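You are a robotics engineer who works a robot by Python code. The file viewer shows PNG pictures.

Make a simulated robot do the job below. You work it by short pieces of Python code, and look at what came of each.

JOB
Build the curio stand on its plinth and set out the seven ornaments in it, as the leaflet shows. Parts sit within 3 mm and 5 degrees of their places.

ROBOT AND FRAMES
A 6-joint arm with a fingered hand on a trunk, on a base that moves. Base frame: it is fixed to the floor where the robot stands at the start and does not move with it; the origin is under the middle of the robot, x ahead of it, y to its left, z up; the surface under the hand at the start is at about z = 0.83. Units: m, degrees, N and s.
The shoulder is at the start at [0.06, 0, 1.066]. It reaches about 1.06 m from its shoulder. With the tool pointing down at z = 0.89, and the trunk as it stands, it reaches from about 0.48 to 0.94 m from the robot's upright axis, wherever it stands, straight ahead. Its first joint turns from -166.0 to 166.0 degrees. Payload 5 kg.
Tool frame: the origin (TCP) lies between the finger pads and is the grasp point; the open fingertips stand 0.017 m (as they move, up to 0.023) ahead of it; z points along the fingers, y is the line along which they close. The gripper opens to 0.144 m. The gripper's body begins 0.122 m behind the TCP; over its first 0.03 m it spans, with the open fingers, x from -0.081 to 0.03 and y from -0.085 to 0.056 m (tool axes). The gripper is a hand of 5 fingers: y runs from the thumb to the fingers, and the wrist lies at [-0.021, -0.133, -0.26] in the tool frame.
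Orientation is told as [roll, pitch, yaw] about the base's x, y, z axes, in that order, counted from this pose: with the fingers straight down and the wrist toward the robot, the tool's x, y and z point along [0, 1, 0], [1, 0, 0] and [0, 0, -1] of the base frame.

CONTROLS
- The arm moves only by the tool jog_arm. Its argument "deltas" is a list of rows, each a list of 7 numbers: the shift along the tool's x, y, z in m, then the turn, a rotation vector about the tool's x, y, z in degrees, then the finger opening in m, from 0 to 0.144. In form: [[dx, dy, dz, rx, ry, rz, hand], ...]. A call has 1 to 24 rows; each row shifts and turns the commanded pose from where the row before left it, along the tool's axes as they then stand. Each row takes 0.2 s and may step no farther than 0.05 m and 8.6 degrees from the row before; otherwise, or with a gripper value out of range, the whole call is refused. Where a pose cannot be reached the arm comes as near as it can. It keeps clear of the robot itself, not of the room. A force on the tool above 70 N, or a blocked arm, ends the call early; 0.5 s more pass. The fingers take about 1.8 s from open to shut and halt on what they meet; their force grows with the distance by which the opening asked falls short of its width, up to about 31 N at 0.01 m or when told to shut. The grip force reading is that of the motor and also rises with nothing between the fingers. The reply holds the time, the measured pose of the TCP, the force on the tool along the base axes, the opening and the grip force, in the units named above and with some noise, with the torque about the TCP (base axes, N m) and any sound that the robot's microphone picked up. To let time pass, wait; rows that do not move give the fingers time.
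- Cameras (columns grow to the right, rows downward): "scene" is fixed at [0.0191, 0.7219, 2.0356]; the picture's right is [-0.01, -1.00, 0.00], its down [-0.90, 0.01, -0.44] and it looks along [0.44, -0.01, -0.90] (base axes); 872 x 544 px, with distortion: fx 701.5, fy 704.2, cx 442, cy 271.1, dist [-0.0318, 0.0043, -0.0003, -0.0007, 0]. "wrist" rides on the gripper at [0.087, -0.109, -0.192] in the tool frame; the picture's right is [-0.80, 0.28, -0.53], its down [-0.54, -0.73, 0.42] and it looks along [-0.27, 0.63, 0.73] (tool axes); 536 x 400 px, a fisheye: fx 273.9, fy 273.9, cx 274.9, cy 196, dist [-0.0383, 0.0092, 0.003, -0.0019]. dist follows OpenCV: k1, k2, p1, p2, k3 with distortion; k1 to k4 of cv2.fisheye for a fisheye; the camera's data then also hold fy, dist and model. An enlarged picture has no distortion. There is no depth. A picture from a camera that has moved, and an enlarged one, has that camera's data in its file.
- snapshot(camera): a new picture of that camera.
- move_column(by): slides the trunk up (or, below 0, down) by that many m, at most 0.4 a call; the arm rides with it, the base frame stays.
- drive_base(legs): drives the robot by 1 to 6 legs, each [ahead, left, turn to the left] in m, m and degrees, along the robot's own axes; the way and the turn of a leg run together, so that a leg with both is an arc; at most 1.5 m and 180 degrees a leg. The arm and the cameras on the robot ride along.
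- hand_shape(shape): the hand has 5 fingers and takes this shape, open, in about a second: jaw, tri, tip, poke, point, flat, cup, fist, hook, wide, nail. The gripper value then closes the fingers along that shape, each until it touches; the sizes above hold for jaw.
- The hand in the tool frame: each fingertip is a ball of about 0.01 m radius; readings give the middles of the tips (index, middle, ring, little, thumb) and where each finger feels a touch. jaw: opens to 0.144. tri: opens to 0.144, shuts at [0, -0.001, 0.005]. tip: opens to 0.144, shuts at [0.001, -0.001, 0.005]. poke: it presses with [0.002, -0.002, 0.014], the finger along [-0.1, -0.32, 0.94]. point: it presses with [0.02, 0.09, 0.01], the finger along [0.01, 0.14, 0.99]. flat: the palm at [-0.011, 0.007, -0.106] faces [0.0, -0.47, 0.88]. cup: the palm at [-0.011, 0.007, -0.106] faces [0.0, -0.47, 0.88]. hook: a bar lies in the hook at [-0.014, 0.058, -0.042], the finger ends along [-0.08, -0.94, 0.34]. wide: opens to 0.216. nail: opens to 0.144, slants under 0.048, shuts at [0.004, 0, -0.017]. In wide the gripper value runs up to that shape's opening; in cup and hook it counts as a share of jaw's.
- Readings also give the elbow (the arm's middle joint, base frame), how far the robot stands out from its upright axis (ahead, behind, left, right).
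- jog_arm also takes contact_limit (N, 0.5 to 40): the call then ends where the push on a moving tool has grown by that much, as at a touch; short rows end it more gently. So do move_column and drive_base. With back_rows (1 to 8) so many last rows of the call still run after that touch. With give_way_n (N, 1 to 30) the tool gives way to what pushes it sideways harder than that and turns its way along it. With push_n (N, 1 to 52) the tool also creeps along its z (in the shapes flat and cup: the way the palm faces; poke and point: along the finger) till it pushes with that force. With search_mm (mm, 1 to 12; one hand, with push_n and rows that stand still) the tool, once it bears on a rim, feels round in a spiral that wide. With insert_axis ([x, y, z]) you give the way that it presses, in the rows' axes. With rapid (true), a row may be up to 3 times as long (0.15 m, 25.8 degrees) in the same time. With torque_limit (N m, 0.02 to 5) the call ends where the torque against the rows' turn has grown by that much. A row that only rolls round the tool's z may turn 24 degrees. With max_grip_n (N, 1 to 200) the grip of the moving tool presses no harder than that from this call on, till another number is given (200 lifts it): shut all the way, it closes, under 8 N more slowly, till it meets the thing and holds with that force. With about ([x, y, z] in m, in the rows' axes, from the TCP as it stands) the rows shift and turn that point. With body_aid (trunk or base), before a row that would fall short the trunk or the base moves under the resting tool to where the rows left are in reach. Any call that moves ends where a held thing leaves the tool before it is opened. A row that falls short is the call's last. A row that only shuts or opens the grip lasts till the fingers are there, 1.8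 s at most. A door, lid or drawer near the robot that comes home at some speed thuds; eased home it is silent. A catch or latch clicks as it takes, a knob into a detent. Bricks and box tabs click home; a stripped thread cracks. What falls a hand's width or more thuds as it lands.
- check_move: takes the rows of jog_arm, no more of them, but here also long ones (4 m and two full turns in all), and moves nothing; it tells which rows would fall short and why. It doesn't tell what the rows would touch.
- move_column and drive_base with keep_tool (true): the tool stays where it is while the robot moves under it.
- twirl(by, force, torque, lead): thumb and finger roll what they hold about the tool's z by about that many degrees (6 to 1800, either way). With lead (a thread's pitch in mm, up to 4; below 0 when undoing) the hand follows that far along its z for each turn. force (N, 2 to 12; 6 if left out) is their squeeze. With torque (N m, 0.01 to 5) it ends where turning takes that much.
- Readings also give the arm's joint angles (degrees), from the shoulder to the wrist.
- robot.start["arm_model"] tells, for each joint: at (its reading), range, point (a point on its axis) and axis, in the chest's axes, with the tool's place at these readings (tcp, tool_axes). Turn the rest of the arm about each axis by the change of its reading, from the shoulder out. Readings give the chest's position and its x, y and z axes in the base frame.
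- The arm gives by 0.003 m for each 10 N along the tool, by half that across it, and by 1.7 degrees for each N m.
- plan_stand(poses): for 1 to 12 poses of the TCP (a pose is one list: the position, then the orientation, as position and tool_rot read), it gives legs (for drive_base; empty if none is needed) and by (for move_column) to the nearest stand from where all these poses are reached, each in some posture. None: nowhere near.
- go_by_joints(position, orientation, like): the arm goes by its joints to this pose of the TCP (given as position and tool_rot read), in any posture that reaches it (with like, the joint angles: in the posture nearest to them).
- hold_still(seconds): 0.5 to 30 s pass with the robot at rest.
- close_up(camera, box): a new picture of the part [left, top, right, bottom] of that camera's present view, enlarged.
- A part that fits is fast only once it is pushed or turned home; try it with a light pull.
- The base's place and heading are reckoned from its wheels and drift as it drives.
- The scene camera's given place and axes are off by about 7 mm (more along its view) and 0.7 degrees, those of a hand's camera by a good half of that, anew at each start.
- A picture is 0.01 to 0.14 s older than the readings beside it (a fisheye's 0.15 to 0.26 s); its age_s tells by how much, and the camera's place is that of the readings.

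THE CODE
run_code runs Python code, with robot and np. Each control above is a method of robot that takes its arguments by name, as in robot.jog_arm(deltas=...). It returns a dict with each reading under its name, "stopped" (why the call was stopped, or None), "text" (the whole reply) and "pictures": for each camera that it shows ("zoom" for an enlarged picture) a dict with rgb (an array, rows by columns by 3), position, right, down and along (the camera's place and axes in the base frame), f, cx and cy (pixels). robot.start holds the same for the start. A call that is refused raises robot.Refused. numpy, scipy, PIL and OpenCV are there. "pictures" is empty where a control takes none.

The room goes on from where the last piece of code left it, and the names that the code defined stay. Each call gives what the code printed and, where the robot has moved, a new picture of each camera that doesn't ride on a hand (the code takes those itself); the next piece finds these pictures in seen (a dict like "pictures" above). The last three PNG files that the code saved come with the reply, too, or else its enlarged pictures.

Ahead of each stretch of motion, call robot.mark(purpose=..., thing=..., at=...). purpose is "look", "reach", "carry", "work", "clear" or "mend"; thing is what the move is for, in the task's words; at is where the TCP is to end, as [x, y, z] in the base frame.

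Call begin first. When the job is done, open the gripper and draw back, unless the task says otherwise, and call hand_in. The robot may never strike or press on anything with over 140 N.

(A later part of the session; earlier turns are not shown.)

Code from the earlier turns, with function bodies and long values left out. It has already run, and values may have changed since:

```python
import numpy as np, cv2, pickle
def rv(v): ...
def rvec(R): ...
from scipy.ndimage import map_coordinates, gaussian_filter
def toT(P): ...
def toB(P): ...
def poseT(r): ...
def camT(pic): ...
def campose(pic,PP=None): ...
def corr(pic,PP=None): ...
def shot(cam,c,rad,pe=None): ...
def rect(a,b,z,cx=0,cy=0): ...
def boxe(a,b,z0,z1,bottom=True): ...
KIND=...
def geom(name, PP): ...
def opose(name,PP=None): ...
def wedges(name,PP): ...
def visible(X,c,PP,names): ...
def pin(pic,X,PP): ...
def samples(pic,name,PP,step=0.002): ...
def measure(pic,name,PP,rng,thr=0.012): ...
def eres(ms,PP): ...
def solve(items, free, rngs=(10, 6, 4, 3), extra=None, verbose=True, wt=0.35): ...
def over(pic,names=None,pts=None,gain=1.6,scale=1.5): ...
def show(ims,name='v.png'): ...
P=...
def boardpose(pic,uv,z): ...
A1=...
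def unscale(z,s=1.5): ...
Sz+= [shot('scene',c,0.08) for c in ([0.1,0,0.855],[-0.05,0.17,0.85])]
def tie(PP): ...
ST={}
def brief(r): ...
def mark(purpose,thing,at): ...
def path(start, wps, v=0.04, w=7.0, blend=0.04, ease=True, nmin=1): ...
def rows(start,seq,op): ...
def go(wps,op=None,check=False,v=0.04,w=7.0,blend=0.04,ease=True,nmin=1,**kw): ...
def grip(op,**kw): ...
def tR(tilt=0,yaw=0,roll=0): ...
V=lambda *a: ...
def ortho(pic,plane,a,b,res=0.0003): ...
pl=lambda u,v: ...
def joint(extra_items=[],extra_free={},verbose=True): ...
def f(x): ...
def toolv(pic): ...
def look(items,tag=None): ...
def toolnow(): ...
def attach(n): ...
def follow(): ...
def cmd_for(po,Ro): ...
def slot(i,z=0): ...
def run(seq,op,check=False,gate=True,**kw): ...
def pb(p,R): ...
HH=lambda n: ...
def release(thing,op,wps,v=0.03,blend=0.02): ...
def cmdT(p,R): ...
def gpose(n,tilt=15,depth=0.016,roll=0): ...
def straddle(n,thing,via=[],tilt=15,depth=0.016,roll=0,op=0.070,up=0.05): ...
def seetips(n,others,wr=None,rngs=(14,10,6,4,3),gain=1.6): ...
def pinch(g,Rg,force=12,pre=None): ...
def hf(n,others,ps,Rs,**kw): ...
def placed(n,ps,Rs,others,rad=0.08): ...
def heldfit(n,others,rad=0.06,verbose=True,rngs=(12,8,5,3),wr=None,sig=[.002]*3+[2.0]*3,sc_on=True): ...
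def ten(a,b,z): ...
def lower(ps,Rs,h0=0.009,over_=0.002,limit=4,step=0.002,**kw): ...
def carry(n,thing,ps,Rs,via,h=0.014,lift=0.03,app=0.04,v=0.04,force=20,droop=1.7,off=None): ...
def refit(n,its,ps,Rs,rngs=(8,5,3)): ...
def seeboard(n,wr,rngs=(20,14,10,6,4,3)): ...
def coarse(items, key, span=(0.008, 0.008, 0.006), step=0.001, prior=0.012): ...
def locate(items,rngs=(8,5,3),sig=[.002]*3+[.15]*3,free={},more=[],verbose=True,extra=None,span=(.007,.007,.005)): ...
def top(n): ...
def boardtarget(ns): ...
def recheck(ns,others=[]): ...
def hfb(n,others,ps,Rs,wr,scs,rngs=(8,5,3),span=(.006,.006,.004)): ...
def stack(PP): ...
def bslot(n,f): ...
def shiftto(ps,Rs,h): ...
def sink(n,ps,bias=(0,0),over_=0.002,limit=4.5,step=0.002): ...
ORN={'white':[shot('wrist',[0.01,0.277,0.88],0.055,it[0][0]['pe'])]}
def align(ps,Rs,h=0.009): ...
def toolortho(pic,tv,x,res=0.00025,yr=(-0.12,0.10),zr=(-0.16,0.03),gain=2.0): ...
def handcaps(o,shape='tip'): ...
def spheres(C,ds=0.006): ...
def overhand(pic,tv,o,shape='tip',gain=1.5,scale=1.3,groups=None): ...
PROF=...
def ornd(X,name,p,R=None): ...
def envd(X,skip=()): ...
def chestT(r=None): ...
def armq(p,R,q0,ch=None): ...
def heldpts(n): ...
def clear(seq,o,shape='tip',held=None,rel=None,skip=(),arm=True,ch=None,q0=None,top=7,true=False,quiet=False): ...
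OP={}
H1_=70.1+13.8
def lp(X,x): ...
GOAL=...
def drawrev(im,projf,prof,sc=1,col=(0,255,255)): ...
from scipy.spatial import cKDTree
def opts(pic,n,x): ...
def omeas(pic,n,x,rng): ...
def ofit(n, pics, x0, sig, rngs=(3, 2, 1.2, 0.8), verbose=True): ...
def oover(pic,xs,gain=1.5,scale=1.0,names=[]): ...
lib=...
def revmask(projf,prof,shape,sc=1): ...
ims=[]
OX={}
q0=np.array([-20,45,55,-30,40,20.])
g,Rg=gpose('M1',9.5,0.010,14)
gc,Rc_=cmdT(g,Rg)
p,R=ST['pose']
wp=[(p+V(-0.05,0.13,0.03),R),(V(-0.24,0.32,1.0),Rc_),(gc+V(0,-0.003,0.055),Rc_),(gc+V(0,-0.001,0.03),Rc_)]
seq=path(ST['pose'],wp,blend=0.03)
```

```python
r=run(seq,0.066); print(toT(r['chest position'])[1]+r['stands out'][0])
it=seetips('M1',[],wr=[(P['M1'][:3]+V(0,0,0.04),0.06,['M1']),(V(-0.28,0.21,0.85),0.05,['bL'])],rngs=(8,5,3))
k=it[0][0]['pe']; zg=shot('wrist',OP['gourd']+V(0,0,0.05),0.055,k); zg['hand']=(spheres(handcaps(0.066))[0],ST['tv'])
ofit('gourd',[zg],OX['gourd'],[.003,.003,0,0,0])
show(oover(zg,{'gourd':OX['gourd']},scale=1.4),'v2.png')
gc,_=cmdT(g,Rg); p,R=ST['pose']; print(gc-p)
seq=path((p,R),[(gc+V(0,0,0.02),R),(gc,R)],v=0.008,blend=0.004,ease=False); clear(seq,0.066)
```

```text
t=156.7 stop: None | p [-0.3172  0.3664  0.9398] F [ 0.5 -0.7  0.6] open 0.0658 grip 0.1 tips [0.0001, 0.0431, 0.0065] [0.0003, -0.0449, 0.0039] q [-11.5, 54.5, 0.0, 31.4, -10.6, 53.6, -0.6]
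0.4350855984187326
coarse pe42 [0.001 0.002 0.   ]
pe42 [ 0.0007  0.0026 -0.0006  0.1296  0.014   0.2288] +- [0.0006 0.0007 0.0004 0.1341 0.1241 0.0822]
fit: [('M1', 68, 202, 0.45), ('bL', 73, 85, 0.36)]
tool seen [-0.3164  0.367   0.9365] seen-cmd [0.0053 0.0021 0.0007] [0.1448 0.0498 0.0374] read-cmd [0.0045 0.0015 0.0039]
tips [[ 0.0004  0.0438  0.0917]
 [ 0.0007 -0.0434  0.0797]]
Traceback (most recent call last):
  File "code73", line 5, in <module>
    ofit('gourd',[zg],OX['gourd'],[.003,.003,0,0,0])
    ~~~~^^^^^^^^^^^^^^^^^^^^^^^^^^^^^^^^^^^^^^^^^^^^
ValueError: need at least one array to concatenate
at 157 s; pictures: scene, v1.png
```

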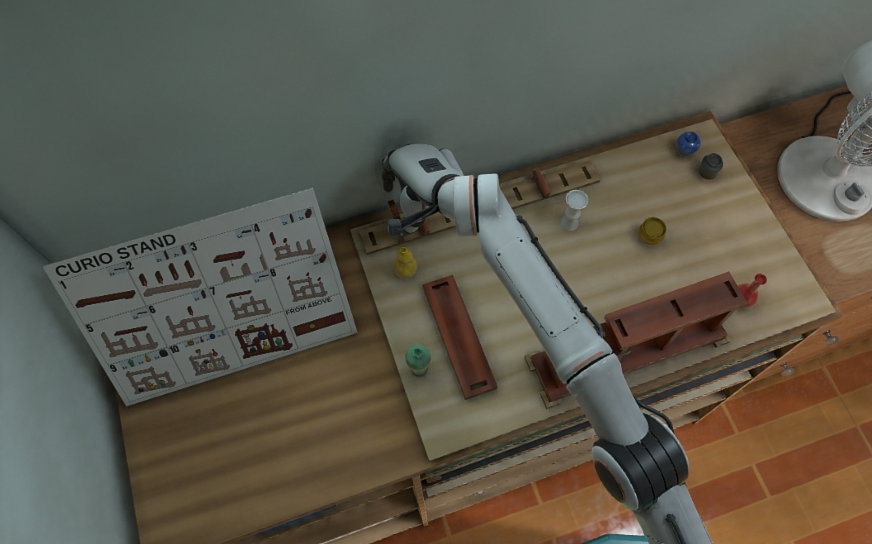

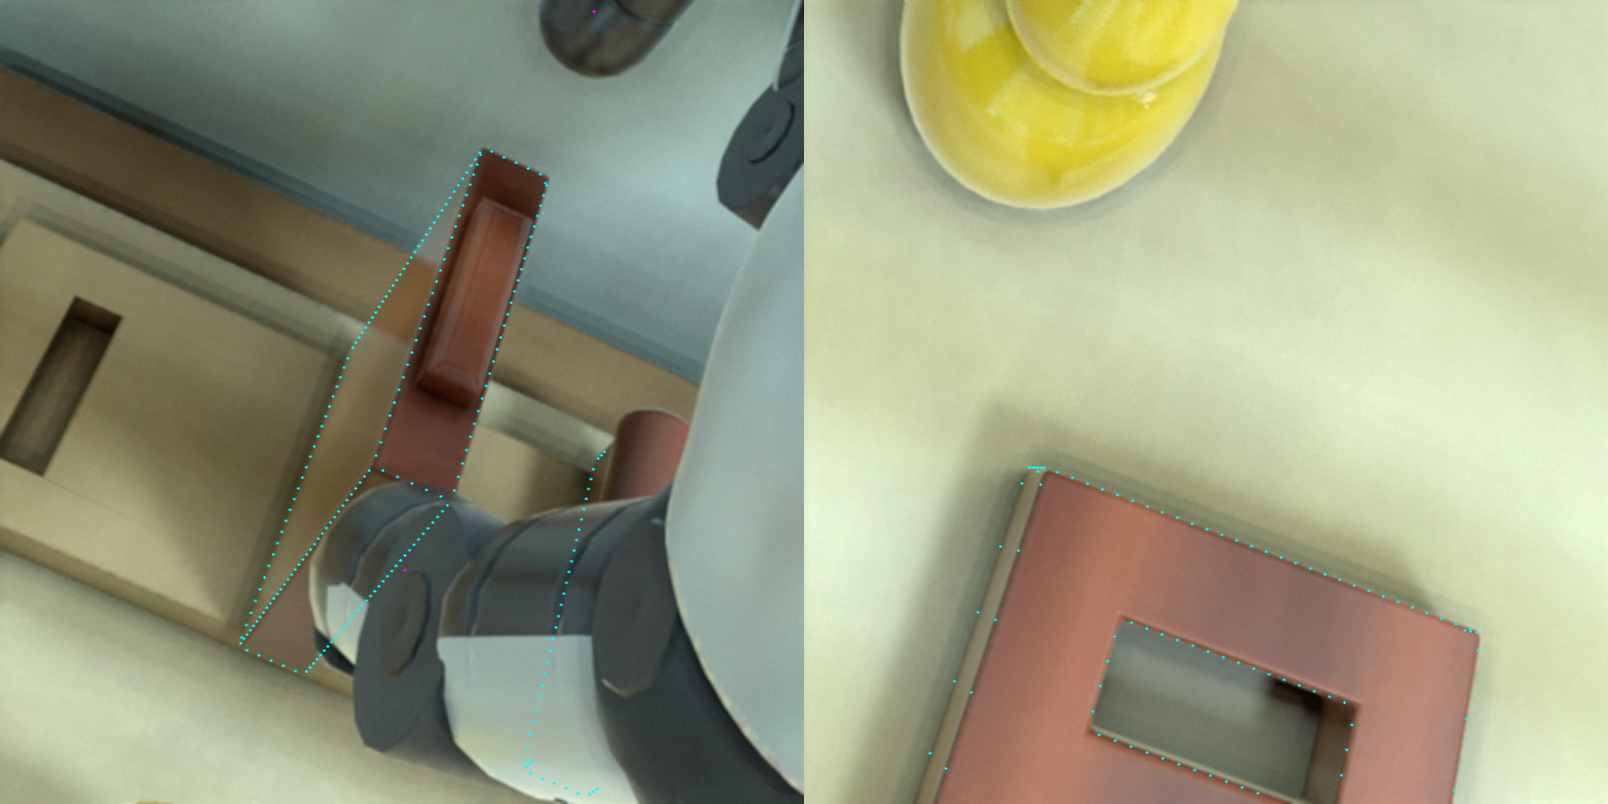

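```python
lib=r'''
def hmask(pic,o=None,shape='tip'):
    S_,G=spheres(handcaps(ST['r']['opening'] if o is None else o,shape))
    if pic['cam']=='wrist': S_=S_[(G!='cam')&(G!='wrist')]
    pic['hand']=(S_,toolnow()); return pic
'''
open('lib6.py','a').write(lib); exec(lib)
hmask(zg); ofit('gourd',[zg],OX['gourd'],[.003,.003,0,0,0])
show(oover(zg,{'gourd':OX['gourd']},scale=1.4),'v2.png')
gc,_=cmdT(g,Rg); p,R=ST['pose']; print(gc-p)
seq=path((p,R),[(gc+V(0,0,0.02),R),(gc,R)],v=0.008,blend=0.004,ease=False); clear(seq,0.066);
```

```text
gourd [-0.3283  0.2839  0.8365  0.      0.      0.0944] +- [0.0001 0.0001 0.     0.     0.     0.1263] med 0.25 [(120, 128)]
[-0.0008 -0.0006 -0.0307]
CLEAR mm: thumb/M1 4@1, index/M1 5@2, index/wall 7@0, thumb/gourd 7@3, arm/T8 23@3, middle/M1 26@3, palm/wall 32@0 | rows 4
   q min [-12.  53.  35.  -9.  46.   0.   0.] max [-11.6  53.7  39.3  -7.9  50.7   1.    0. ] end [-12.  53.  39.  -8.  46.   1.   0.]
at 157 s; pictures: v2.png
```

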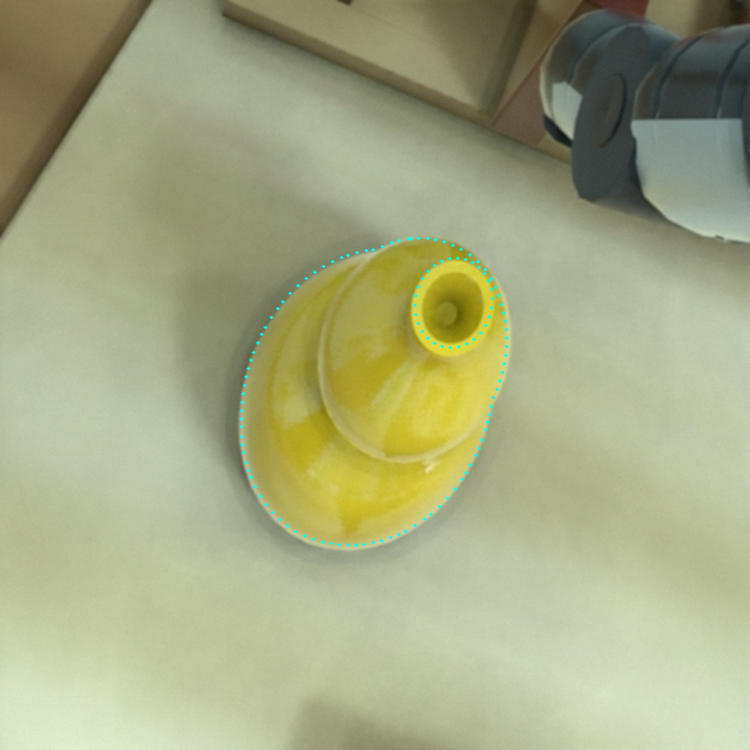

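```python
OX['gourd'][1]=0.284; OP['gourd']=OX['gourd'][:3]; PROF['gourd'][-1]=(85,6.0)
r=run(seq+[seq[-1]],[0.066]*(len(seq)-1)+[0.063,0.0],max_grip_n=14)
assert 0.046<r['opening']<0.058
it=seetips('M1',[],wr=[(P['M1'][:3]+V(0,0,0.04),0.06,['M1']),(V(-0.28,0.21,0.85),0.05,['bL'])],rngs=(8,5,3))
ps,Rs=bslot('bM',0)
attach('M1'); t_,Q_=ST['rel']
p,R=ST['pose']; ph,Rh=cmd_for(ps+V(0,0,0.012),Rs)
via=[(-0.25,0.345,0.975),(-0.02,0.17,1.09)]
seq=path((p,R),[(p+V(0,0,0.042),R)]+[(V(*x),Rh) for x in via]+[(ph+V(0,0,0.025),Rh),(ph,Rh)],blend=0.025); clear(seq,0.052,held='M1',skip=('rack',));
```

```text
t=159.2 stop: None | p [-0.3182  0.3644  0.9091] F [ 1.1  0.4 -0.1] open 0.052 grip 14.1 tips [0.0001, 0.0356, 0.0064] [-0.0003, -0.0359, 0.0039] q [-11.7, 52.7, 0.0, 39.0, -8.4, 46.9, 1.0]
   > touch: [[0.0011, 0.0291, 0.0054], -, -, -, [-0.0004, -0.0277, 0.0051]]
coarse pe43 [ 0.    -0.001  0.001]
pe43 [ 0.0025  0.0013 -0.0001  0.0835  0.1693  0.154 ] +- [0.0005 0.0006 0.0005 0.1357 0.1201 0.0811]
fit: [('M1', 63, 186, 0.62), ('bL', 78, 89, 0.31)]
tool seen [-0.3173  0.3651  0.9072] seen-cmd [0.0052 0.0008 0.0021] [ 0.1234  0.0541 -0.056 ] read-cmd [0.0043 0.0001 0.0039]
tips [[-0.0004  0.0345  0.0613]
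 [ 0.0004 -0.0364  0.0518]]
CLEAR mm: held/rack 5@0, held/bM 5@18, index/wall 10@0, held/T0 13@18, thumb/gourd 13@0, held/mat 14@0, arm/T8 29@0 | rows 19
   q min [-12.  -7.  33. -10.  48. -64.   0.] max [ 33.8  53.3 102.5  24.1  69.    0.6   0. ] end [ 34.  -7. 103.  24.  67. -64.   0.]
at 159 s; pictures: scene, v1.png
```

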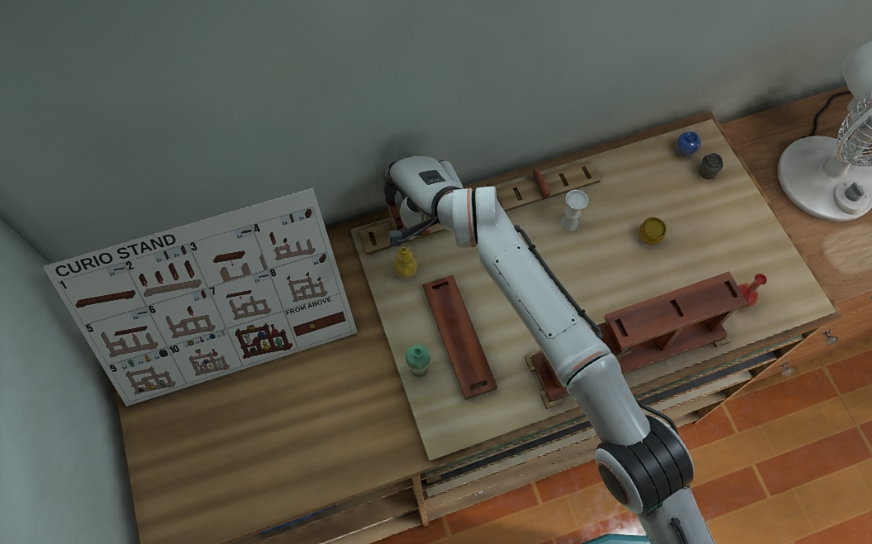

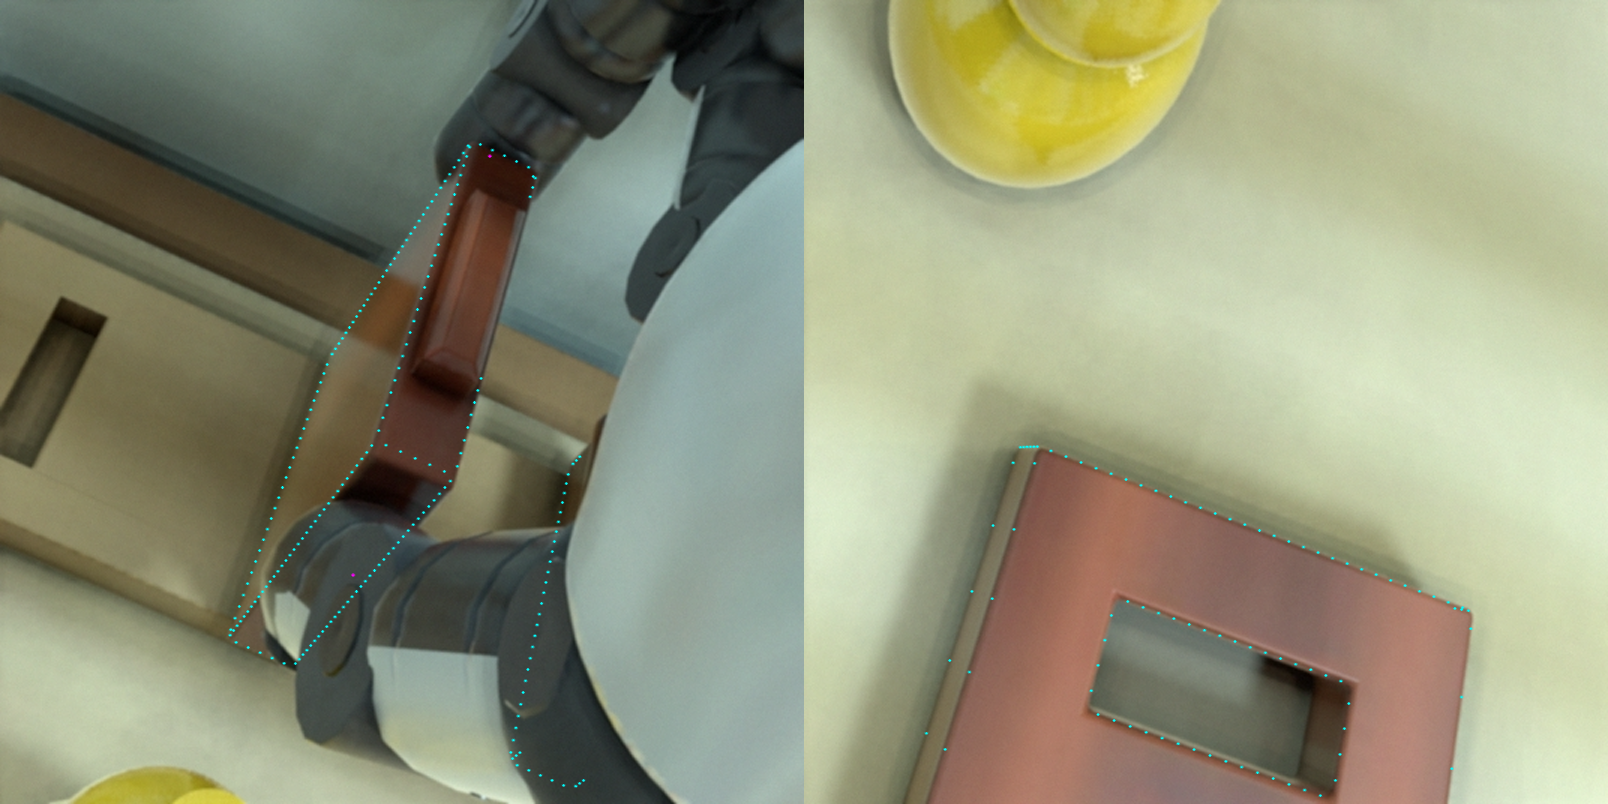

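```python
solve([(shot('scene',P['bM'][:3]+V(0.03,0,0),0.085),['bM'])],{'bM':(None,[.001,.001,0,0,0,.5])},rngs=(5,3)); ps,Rs=bslot('bM',0)
r=carry('M1','medium upright',ps,Rs,via,lift=0.042,off=(0.0078,-0.0008,0.0005),h=0.012,app=0.025,force=20,droop=1.2)
wr=[(ps+V(0,0,0.035),0.055,['M1','bM']),(ps+V(-0.09,0,0),0.05,['bM']),(ps+V(-0.2,0,0),0.07,['T8','bS'])]
it,sc=hf('M1',['bM'],ps,Rs,rngs=(8,5,3),wr=wr)
```

```text
bM [0.0511 0.002  0.985  0.     0.     0.2667] +- [0.0001 0.0001 0.     0.     0.     0.0631]
fit: [('bM', 303, 304, 0.37)]
t=164.4 stop: None | p [0.0484 0.0016 1.06  ] F [ 0.3  1.2 -1. ] open 0.0508 grip 20.0 tips [-0.0001, 0.0349, 0.0049] [-0.0003, -0.0359, 0.0039] q [33.1, -6.3, 0.0, 100.6, 22.2, 68.0, -62.4]
   > touch: [[0.0, 0.0285, 0.0049], -, -, -, [0.0, -0.0282, 0.005]]
coarse pe44 [ 0.002 -0.001  0.002]
coarse M1 [ 0.     0.    -0.002]
pe44 [ 0.0035  0.      0.0006  0.0414 -0.1176  0.0205] +- [0.0005 0.0004 0.0003 0.0718 0.0816 0.0506]
M1 [0.0529 0.0014 0.9975 1.3408 0.2623 1.168 ] +- [0.0002 0.0002 0.0004 0.1998 0.1226 0.1846]
fit: [('M1', 107, 185, 0.52), ('bM', 57, 65, 0.44), ('bM', 115, 117, 0.73), ('T8', 189, 199, 0.48), ('bS', 79, 90, 0.32), ('M1', 167, 185, 0.48), ('bM', 110, 199, 0.41)]
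tool seen [0.0541 0.0002 1.0595] seen-cmd [ 0.0097 -0.001   0.0015] [0.2372 0.0019 0.1688] read-cmd [0.004  0.0004 0.002 ]
OFFSET [ 0.0018 -0.0006  0.0125] [1.3414 0.2592 0.9013] rel [-0.0136 -0.0079  0.06  ]
at 164 s; pictures: scene, v1.png
```

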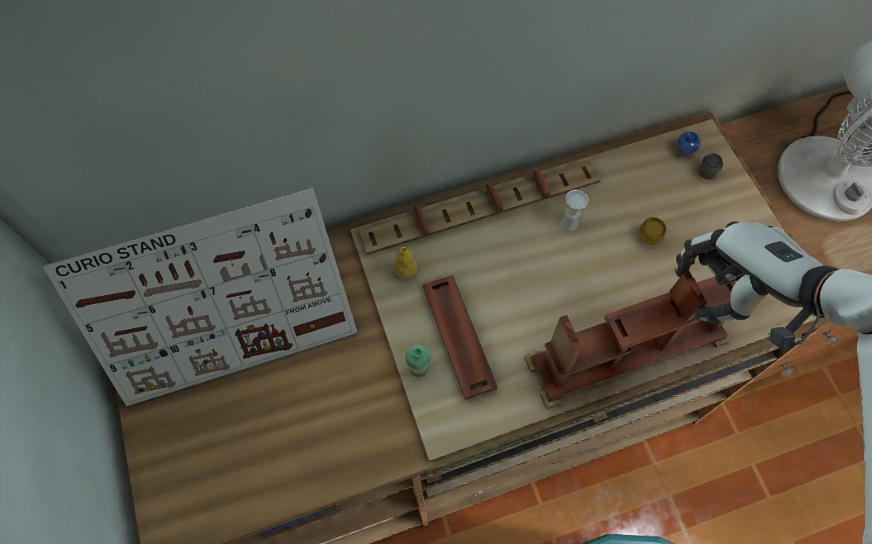

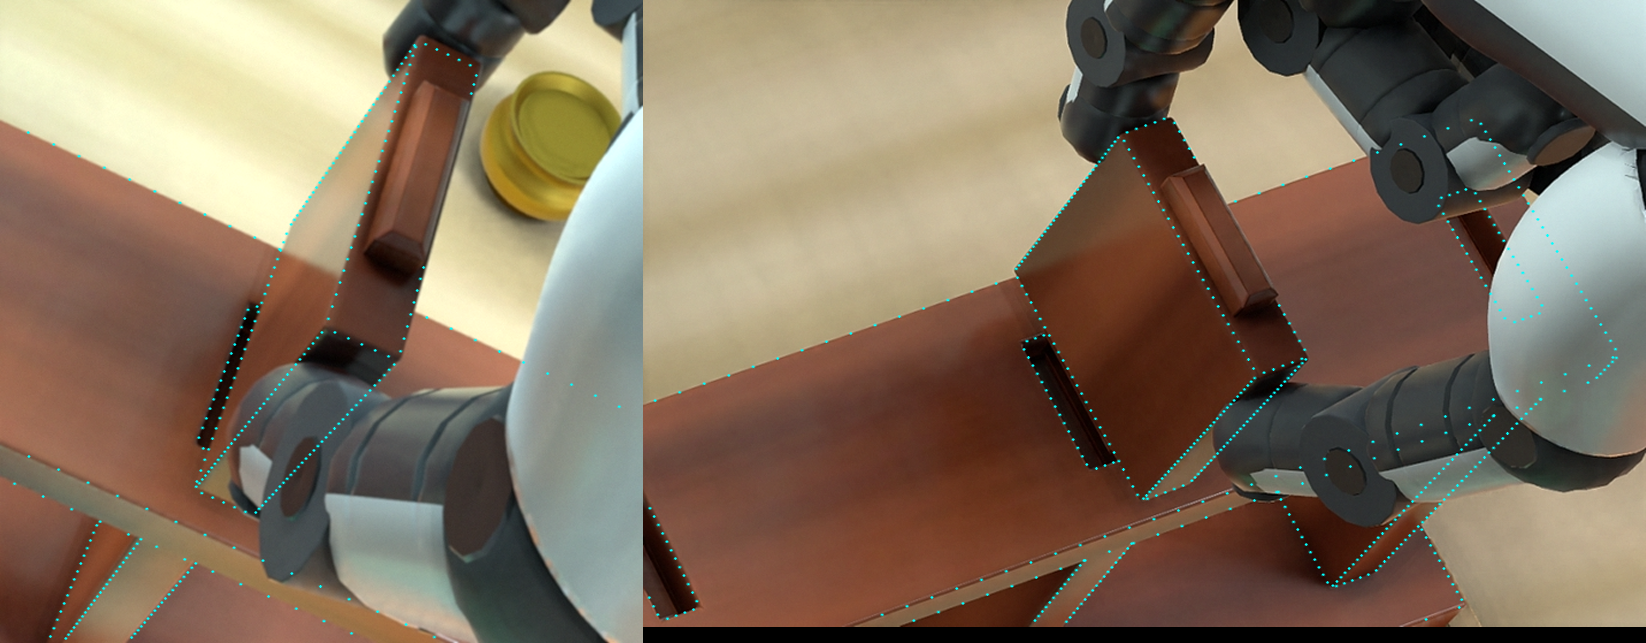

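```python
r=align(ps,Rs)
it,sc=hf('M1',['bM'],ps,Rs,rngs=(8,5,3),wr=wr)
d=P['M1'][:3]-ps
if np.abs(d[:2]).max()<0.0015:
    r=sink('M1',ps)
    it,sc=hf('M1',['bM'],ps,Rs,rngs=(8,5,3),wr=wr)
```

```text
t=165.3 stop: None | p [0.0488 0.0055 1.0566] F [ 1.  -0.5 -1. ] open 0.0508 grip 20.2 tips [-0.0001, 0.0349, 0.0049] [0.0011, -0.0358, 0.0038] q [31.9, -6.0, 0.0, 100.2, 20.2, 67.2, -59.7]
   > touch: [[0.0013, 0.0283, 0.0051], -, -, -, [-0.0001, -0.0276, 0.0058]]
coarse pe45 [0. 0. 0.]
coarse M1 [0. 0. 0.]
pe45 [ 0.0041  0.0006 -0.0005 -0.0902  0.1226  0.1663] +- [0.0005 0.0003 0.0003 0.0701 0.0868 0.0499]
M1 [ 0.0501  0.0019  0.996   0.4083 -0.0745  0.1069] +- [0.0002 0.0002 0.0004 0.1812 0.126  0.1706]
fit: [('M1', 107, 186, 0.39), ('bM', 38, 50, 0.55), ('bM', 115, 117, 0.71), ('T8', 185, 200, 0.49), ('bS', 78, 90, 0.23), ('M1', 165, 185, 0.47), ('bM', 102, 199, 0.52)]
tool seen [0.0515 0.0027 1.0551] seen-cmd [ 0.0092 -0.0005  0.0006] [ 0.2948 -0.0753  0.3815] read-cmd [0.0065 0.0023 0.0021]
OFFSET [-0.001  -0.0001  0.011 ] [ 0.4082 -0.0754 -0.1598] rel [-0.0123 -0.0082  0.0573]
t=167.0 stop: None | p [0.0471 0.003  1.046 ] F [ 0.2 -0.6  3. ] open 0.0506 grip 20.1 tips [-0.0001, 0.0349, 0.0049] [0.0011, -0.0358, 0.0038] q [31.9, -6.1, 0.0, 101.8, 21.2, 65.7, -60.3]
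   > touch: [[0.0012, 0.028, 0.0048], -, -, -, [0.0014, -0.0278, 0.0051]]
coarse pe46 [-0.001  0.     0.003]
coarse M1 [0. 0. 0.]
pe46 [0.005  0.0001 0.0004 0.0482 0.1086 0.301 ] +- [0.0005 0.0004 0.0003 0.0724 0.0861 0.0545]
M1 [ 0.0505  0.0017  0.9853 -0.0626 -0.6042 -0.0379] +- [0.0002 0.0002 0.0005 0.2075 0.129  0.1745]
fit: [('M1', 107, 202, 0.51), ('bM', 30, 49, 0.51), ('bM', 115, 117, 0.85), ('T8', 189, 199, 0.46), ('bS', 78, 90, 0.35), ('M1', 163, 185, 0.49), ('bM', 82, 191, 0.99)]
tool seen [0.0513 0.0027 1.0447] seen-cmd [ 0.008  -0.0005  0.0032] [ 0.4631 -0.0252  0.4514] read-cmd [ 0.0038 -0.0002  0.0044]
OFFSET [-0.0006 -0.0003  0.0003] [-0.064  -0.604  -0.3046] rel [-0.0131 -0.0087  0.0573]
at 167 s; pictures: scene, v1.png
```

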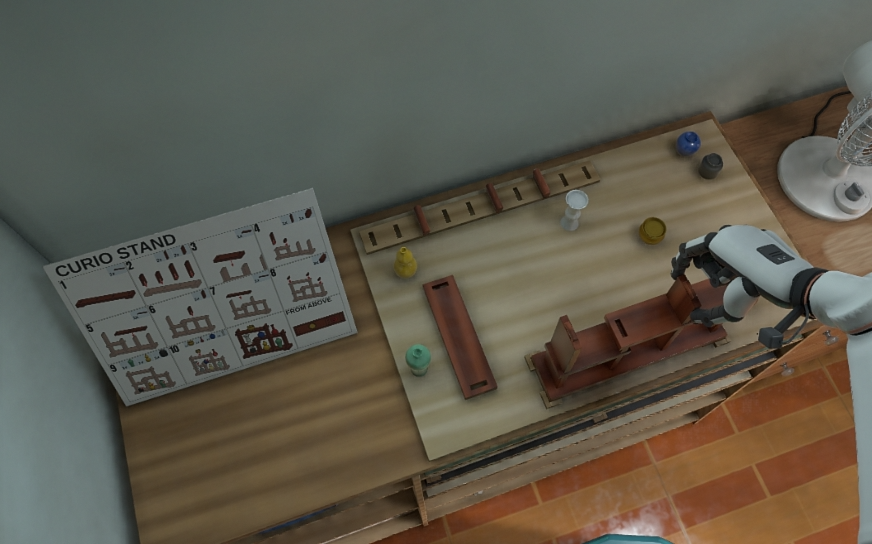

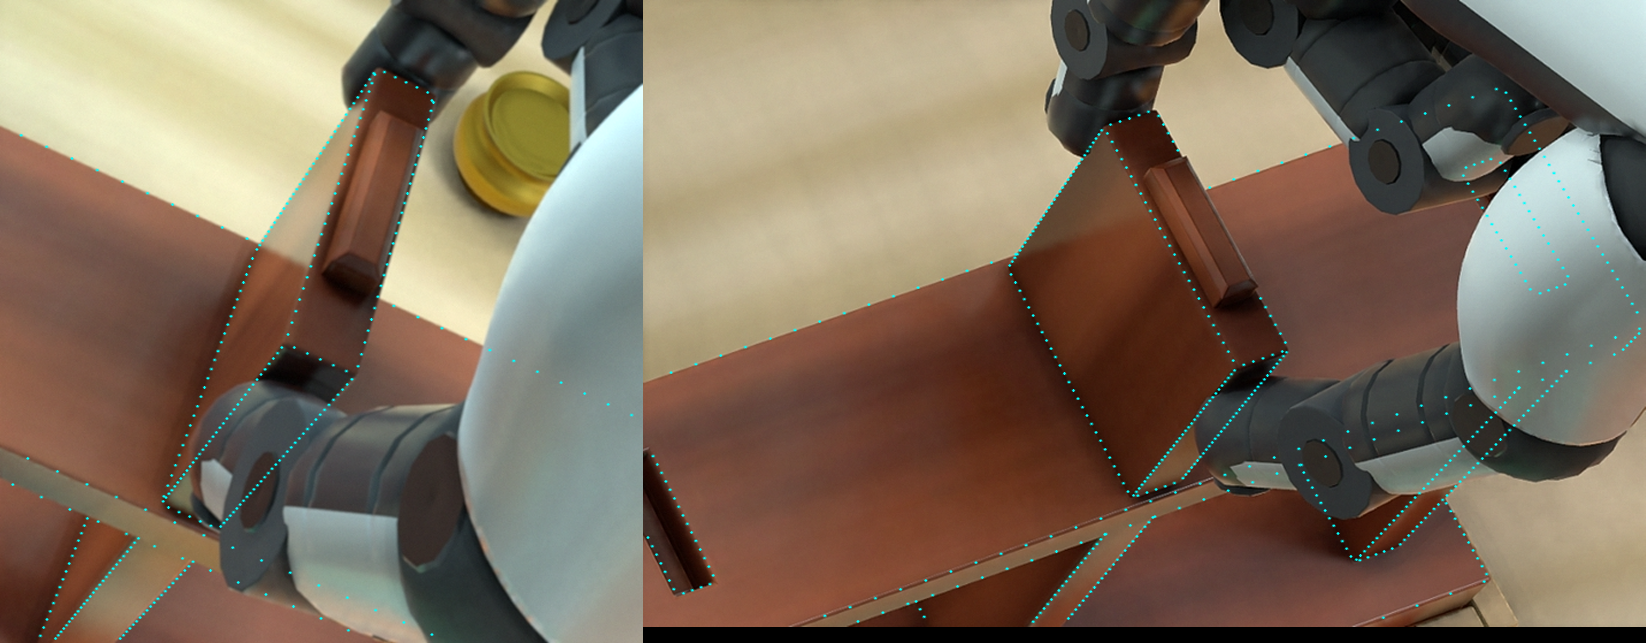

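```python
P['M1'][:]=np.r_[ps+V(-0.0003,0,0),0,0,0.1]
po,Ro=opose('bL')
for yaw,q0 in ((P['bL'][5],[-35,45,50,-60,110,90.]),(P['bL'][5]+180,[-5,30,80,15,80,-120.])):
  for roll in (-10,0,8,14):
    Rg=tR(0,yaw,roll); g=po+V(0,0,-0.002)-Rg@V(0,-0.0005,0.005); print(round(yaw),roll,np.round(Rg[:,2],2))
    clear([(g,Rg)],0.074,true=True,skip=('mat','bL'),q0=np.array(q0),top=4)
```

```text
-90 -10 [ 0.   -0.17 -0.98]
CLEAR mm: thumb/green 13@0 | rows 1
   q min [-26.  61.  28. -95. 151.  42.   0.] max [-26.   60.7  27.7 -94.9 151.3  41.9   0. ] end [-26.  61.  28. -95. 151.  42.   0.]
-90 0 [ 0.  0. -1.]
CLEAR mm: thumb/green 6@0 | rows 1
   q min [-28.  47.  52. -75. 122.  75.   0.] max [-27.7  46.6  52.4 -75.  122.2  75.2   0. ] end [-28.  47.  52. -75. 122.  75.   0.]
-90 8 [-0.    0.14 -0.99]
CLEAR mm: thumb/green 1@0 | rows 1
   q min [-29.  40.  65. -71. 109.  91.   0.] max [-29.1  39.6  64.7 -70.5 108.8  91.2   0. ] end [-29.  40.  65. -71. 109.  91.   0.]
-90 14 [-0.    0.24 -0.97]
CLEAR mm: thumb/green -3@0 | rows 1
   q min [-30.  35.  72. -70. 101. 102.   0.] max [-30.3  35.4  72.5 -69.6 100.7 101.9   0. ] end [-30.  35.  72. -70. 101. 102.   0.]
90 -10 [-0.    0.17 -0.98]
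CLEAR mm: cam/T8 -14@0, index/green -4@0, arm/T8 17@0, middle/green 34@0 | rows 1
   q min [  -5.   31.   78.   19.   76. -126.    0.] max [  -5.3   30.8   77.7   19.2   76.1 -125.6    0. ] end [  -5.   31.   78.   19.   76. -126.    0.]
90 0 [ 0.  0. -1.]
CLEAR mm: cam/T8 -7@0, index/green 2@0, arm/T8 22@0 | rows 1
   q min [  -5.   39.   64.   11.   91. -122.    0.] max [  -5.    39.4   64.2   11.    91.2 -121.7    0. ] end [  -5.   39.   64.   11.   91. -122.    0.]
90 8 [ 0.   -0.14 -0.99]
CLEAR mm: index/green 8@0, arm/T8 14@0, cam/T8 24@0 | rows 1
   q min [  -5.   48.   51.    4.  105. -120.    0.] max [  -4.7   47.6   51.3    4.5  104.9 -120.2    0. ] end [  -5.   48.   51.    4.  105. -120.    0.]
90 14 [ 0.   -0.24 -0.97]
CLEAR mm: arm/T8 -5@0, index/green 12@0 | rows 1
   q min [  -5.   56.   39.   -1.  117. -120.    0.] max [  -4.6   55.6   38.6   -1.3  117.2 -120.     0. ] end [  -5.   56.   39.   -1.  117. -120.    0.]
at 167 s; pictures: none, as the robot has not moved
```

```python
p,R=ST['pose']; ST['off'][2]=0.001
r=release('medium upright',0.070,[(p+V(0,0,0.058),R)])
placed('M1',ps,Rs,[])
ST['off']=V(0.009,0.000,-0.001); ST['offR']=V(0.1,0.05,0.1)
Rg=tR(0,P['bL'][5],-2); gB=po+V(0,0.005,-0.002)-Rg@V(0,-0.0005,0.005); mark('reach','top board',gB)
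g,Rc_=cmdT(gB+V(0.004,0.004,0.03),Rg); p,R=ST['pose']
wp=[(V(-0.03,0.12,1.11),tR(5,-10,8)),(V(-0.20,0.15,1.03),tR(0,-62,2)),(g+V(0.012,0.004,0.07),Rc_),(g,Rc_)]
seq=path(ST['pose'],wp,blend=0.035)
L,_=clear(seq,0.076); go(wp,0.076,check=True,blend=0.035)
```

```text
t=169.4 stop: None | p [0.0484 0.0022 1.1037] F [ 0.1 -0.3  0.2] open 0.0701 grip 0.1 tips [0.0002, 0.0443, 0.0058] [-0.0005, -0.0459, 0.0041] q [32.0, -5.6, 0.0, 93.5, 15.9, 73.3, -57.3]
PLACED M1 [-0.0002 -0.0003 -0.    ] [-0.2284  0.0568 -0.3095]
CLEAR mm: thumb/green 18@18, thumb/bL 21@18, thumb/M1 21@1, index/bL 26@18, thumb/mat 31@18, index/mat 31@18 | rows 19
   q min [-27.  -5.  27. -99.  62. -54.   0.] max [ 30.2  53.2  92.8  14.8 151.   61.6   0. ] end [-27.  51.  41. -83. 134.  62.   0.]
19 every row is in reach
fingertips at the last pose, as now bent (base frame): [[0.493, 0.645, 0.882], [0.467, 0.69, 0.955], [0.445, 0.687, 0.968], [0.429, 0.684, 0.977], [0.463, 0.731, 0.883]]
at 169 s; pictures: scene, 631_zoom.png
```

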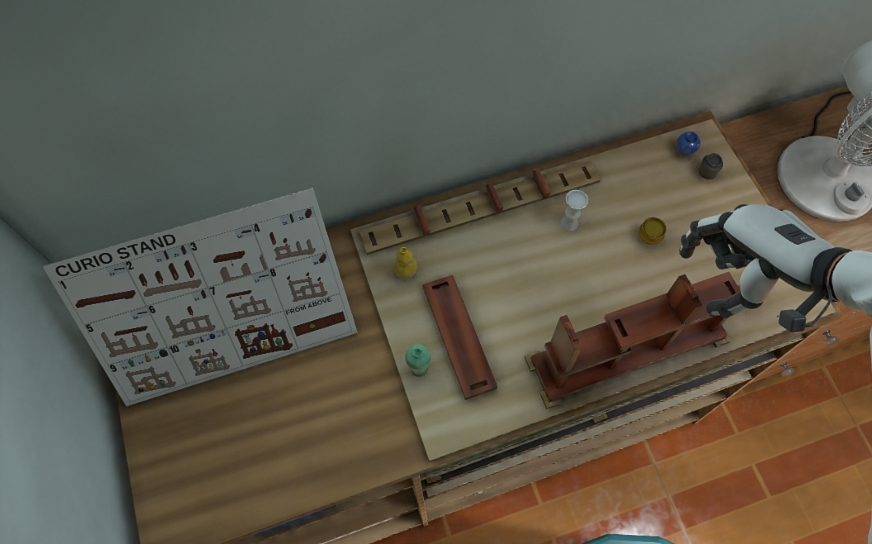

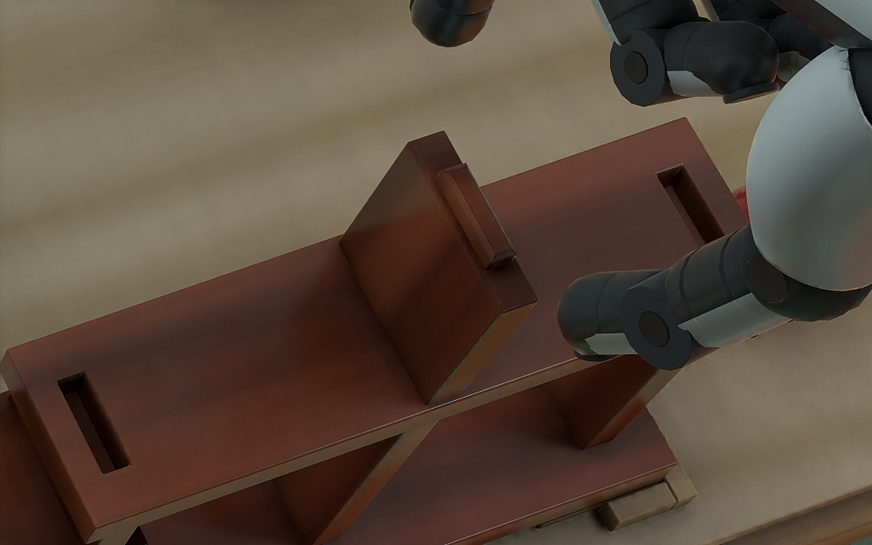

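```python
recheck(['T8','M1'])
wp=[(V(-0.03,0.12,1.11),tR(5,-10,8)),(V(-0.20,0.15,1.01),tR(0,-52,4)),(g+V(0.012,0.004,0.055),rv([0,0,7])@Rc_),(g,Rc_)]
seq=path(ST['pose'],wp,blend=0.035)
L,_=clear(seq,0.076); assert L[0][1][0]>0.012
r=run(seq,0.076)
wrL=[(po+V(0,0.02,0),0.055,['bL']),(po+V(0,0.09,0),0.045,['bL'])]
it=seeboard('bL',wrL,rngs=(8,5,3))
```

```text
T8 [-0.1506  0.0006  0.9448  0.0019 -0.0834  0.5941] [ 0.      0.      0.      0.0145 -0.0124  0.0216]
M1 [ 0.051   0.0016  0.985  -0.2714  0.0486 -0.1002] [ 0.0001 -0.0001  0.     -0.0429 -0.0077 -0.0574]
CLEAR mm: thumb/green 18@17, thumb/bL 21@17, thumb/M1 21@1, index/bL 26@17, thumb/mat 31@17, index/mat 31@17 | rows 18
   q min [-27.  -5.  40. -84.  61. -54.   0.] max [ 30.3  50.8  92.8  14.8 134.1  61.6   0. ] end [-27.  51.  41. -83. 134.  62.   0.]
t=174.0 stop: None | p [-0.2803  0.1338  0.8881] F [-0.1 -0.3 -0.1] open 0.0746 grip 0.1 tips [0.0001, 0.0474, 0.0057] [-0.0007, -0.0489, 0.0043] q [-27.0, 50.5, 0.0, 40.6, -83.7, 135.1, 60.6]
coarse pe47 [-0.004 -0.002  0.003]
pe47 [ 0.0067 -0.0007  0.0005  0.0864  0.4314 -0.1257] +- [0.0007 0.0008 0.001  0.1842 0.1885 0.12  ]
fit: [('bL', 17, 55, 0.26), ('bL', 78, 105, 0.27)]
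tool seen [-0.277   0.1336  0.8843] seen-cmd [ 0.0062 -0.0021 -0.    ] [0.021  0.0816 0.2219] read-cmd [ 0.0029 -0.0018  0.0038]
tips [[-0.0071  0.0491  0.0283]
 [ 0.0024 -0.0034  0.1009]
 [-0.0061 -0.0471  0.0297]]
at 174 s; pictures: scene, v1.png
```

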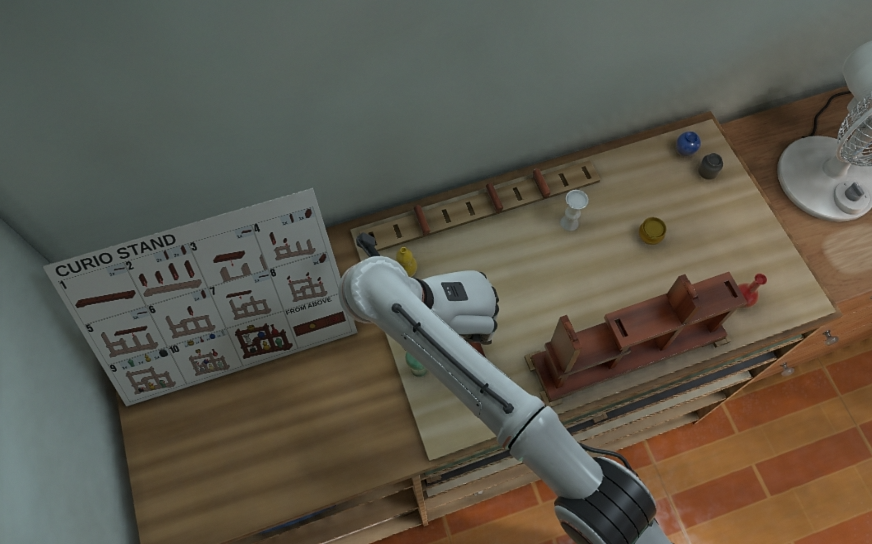

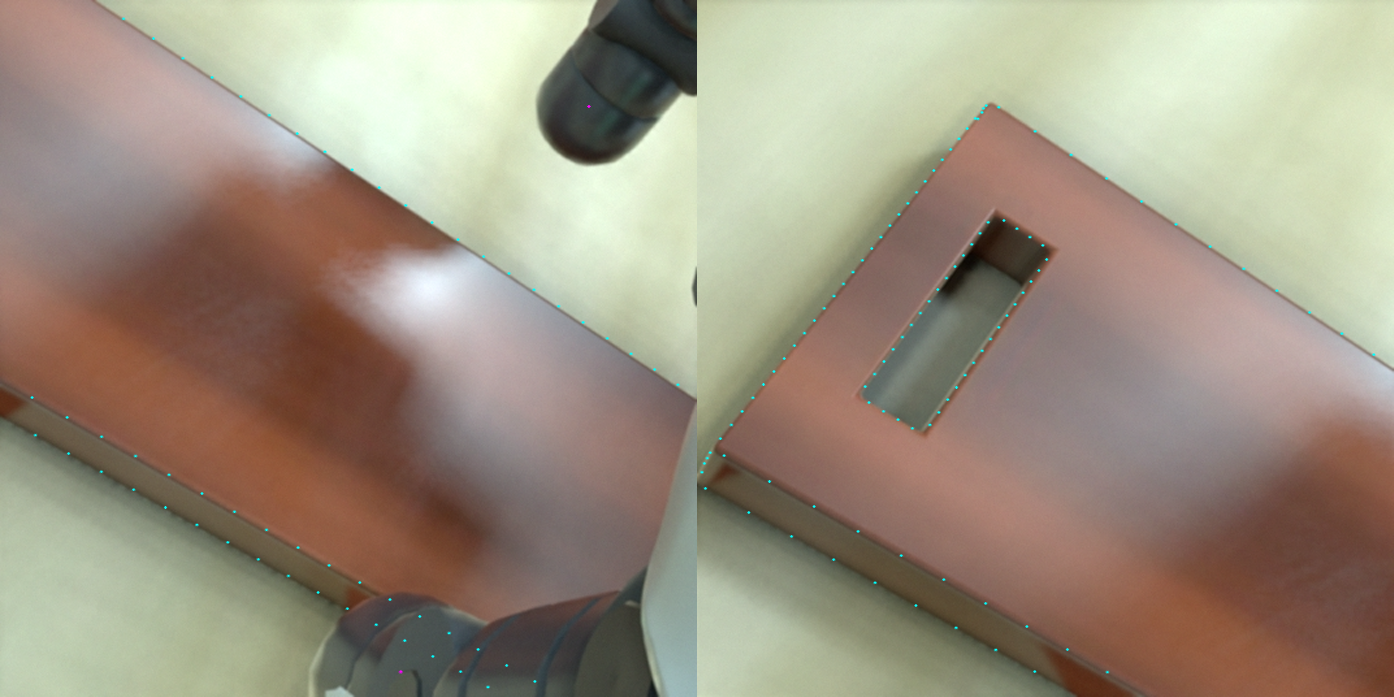

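```python
p,R=ST['pose']; gc,_=cmdT(gB,Rg); d=gc-p; print(d)
seq=[(p+V(d[0]*f,d[1]*f,z),R) for f,z in ((0.5,-0.006),(1,-0.014),(1,-0.021),(1,d[2]+0.006))]
clear(seq+[(gc,R)],0.070,skip=('mat','bL'))
r=run(seq,[0.074,0.072,0.070,0.070])
p,R=ST['pose']; r=run([(p-V(0,0,z),R) for z in (0.002,0.004,0.0055,0.007,0.008)],0.066,contact_limit=3)
r=grip(0.0,max_grip_n=16)
it=seeboard('bL',wrL,rngs=(8,5,3))
```

```text
[-0.0012 -0.0019 -0.031 ]
CLEAR mm: thumb/green 12@1 | rows 5
   q min [-27.  49.  44. -81. 127.  64.   0.] max [-27.1  49.3  47.7 -77.4 131.9  69.8   0. ] end [-27.  49.  48. -77. 127.  70.   0.]
t=175.1 stop: None | p [-0.2793  0.1341  0.8623] F [-0.7 -0.1  0. ] open 0.0691 grip 0.1 tips [0.0004, 0.0452, 0.0055] [-0.0005, -0.0459, 0.0035] q [-27.1, 50.2, 0.0, 44.5, -79.8, 130.0, 66.2]
t=176.3 stop: None | p [-0.2805  0.1346  0.8575] F [-0.3  0.4  2.5] open 0.0643 grip 0.1 tips [0.0005, 0.0422, 0.006] [0.0, -0.0439, 0.004] q [-27.1, 50.1, 0.0, 45.6, -78.7, 128.5, 67.7]
   > touch: [[0.0042, 0.0458, 0.018], -, -, -, [0.0053, -0.0503, 0.0168]]
t=177.0 stop: None | p [-0.2805  0.1344  0.8578] F [ 1.4 -1.1  1.8] open 0.0557 grip 8.7 tips [0.0001, 0.0383, 0.0063] [0.0003, -0.0407, 0.005] q [-27.1, 50.0, 0.0, 45.6, -78.7, 128.4, 67.7]
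   > mean force: [0.24, -0.09, 2.93]
   > touch: [[0.0026, 0.0365, 0.014], -, -, -, [0.0028, -0.039, 0.0117]]
coarse pe48 [0.    0.001 0.004]
pe48 [ 0.0058 -0.0016 -0.001  -0.1001  0.2979  0.0423] +- [0.0006 0.0007 0.0009 0.1788 0.1869 0.1198]
fit: [('bL', 18, 56, 0.36), ('bL', 84, 103, 0.24)]
tool seen [-0.2776  0.1327  0.8541] seen-cmd [ 0.0068 -0.001   0.0028] [0.0203 0.0422 0.2878] read-cmd [0.0039 0.0007 0.0064]
tips [[-0.0062  0.0394 -0.0025]
 [ 0.0033 -0.0041  0.0707]
 [-0.0062 -0.0396 -0.0012]]
at 177 s; pictures: scene, v1.png
```

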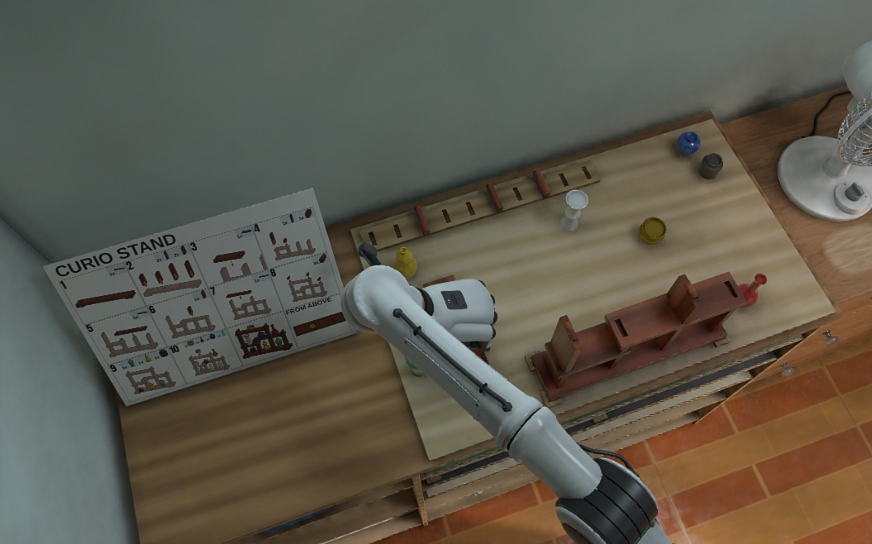

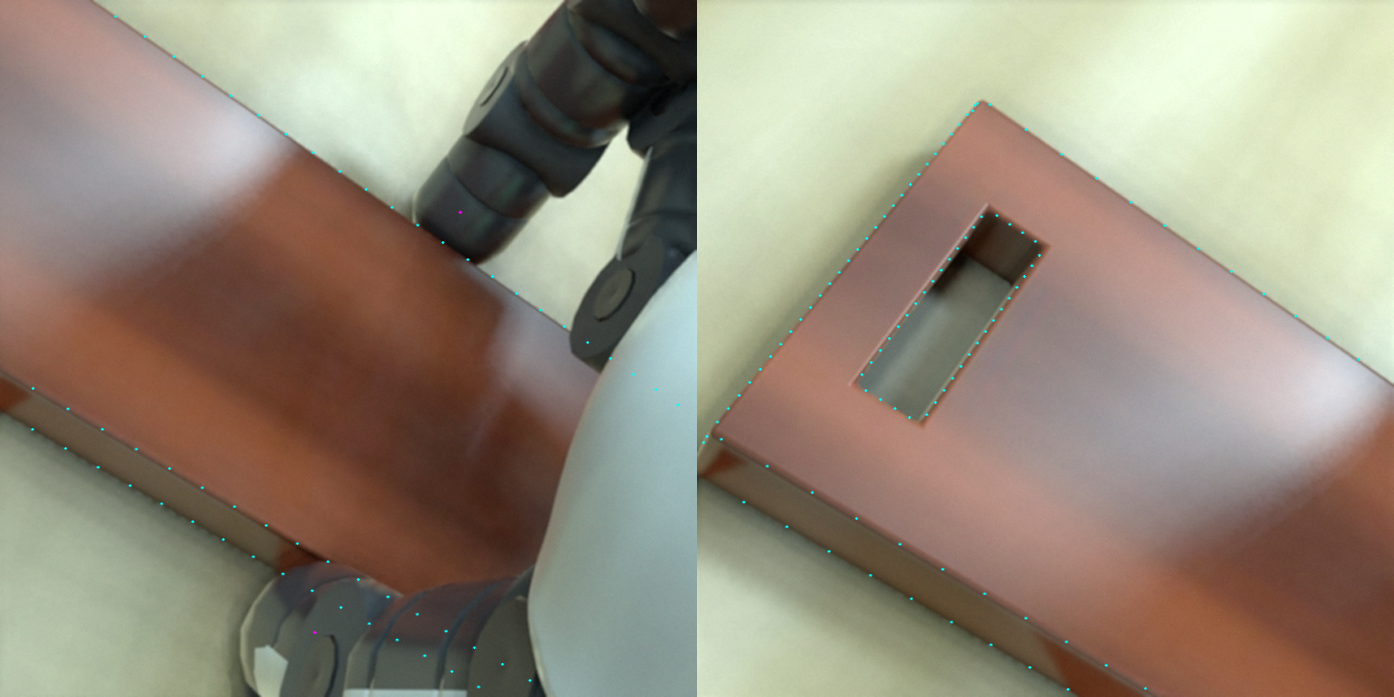

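```python
attach('bL'); rel0=ST['rel']; print(rel0[0])
mark('carry','top board',V(-0.055,0.001,1.072))
p,R=ST['pose']
r=run([(p,R),(p+V(0,0,0.001),R),(p+V(0,0,0.003),R),(p+V(0,0,0.007),R),(p+V(0,0,0.011),R)],0.0,max_grip_n=16)
ST['off'][2]=0.0005
follow(); po,Ro=opose('bL')
k,it=look([(po+V(0,0.02,0),0.055,['bL']),(po+V(0,0.09,0),0.045,['bL'])])
solve(it,{'bL':(None,[.002]*3+[3]*3)},rngs=(14,10,6,4,3)); attach('bL'); print(ST['rel'][0],ST['rel'][0]-rel0[0],rvec(rel0[1].T@ST['rel'][1]))
show([over(a,scale=1.2) for a,_ in it])
```

```text
[-0.0061 -0.0011  0.004 ]
t=178.5 stop: None | p [-0.2787  0.1343  0.8652] F [-0.8 -0.2 -2. ] open 0.0546 grip 15.7 tips [0.0004, 0.0371, 0.0044] [-0.0004, -0.0394, 0.0039] q [-27.1, 50.1, 0.0, 44.4, -80.0, 130.3, 65.8]
   > touch: [[-0.0001, 0.0297, 0.0052], -, -, -, [-0.0006, -0.0299, 0.0038]]
bL [ -0.2787   0.1264   0.8587   1.1193   0.4749 -90.141 ] +- [0.0005 0.0001 0.0012 0.6437 0.7067 0.2304]
fit: [('bL', 15, 56, 0.84), ('bL', 78, 109, 0.22)]
[-0.0061 -0.0011  0.0044] [0.     0.     0.0004] [ 0.4127  1.0136 -0.4343]
at 179 s; pictures: scene, v.png
```

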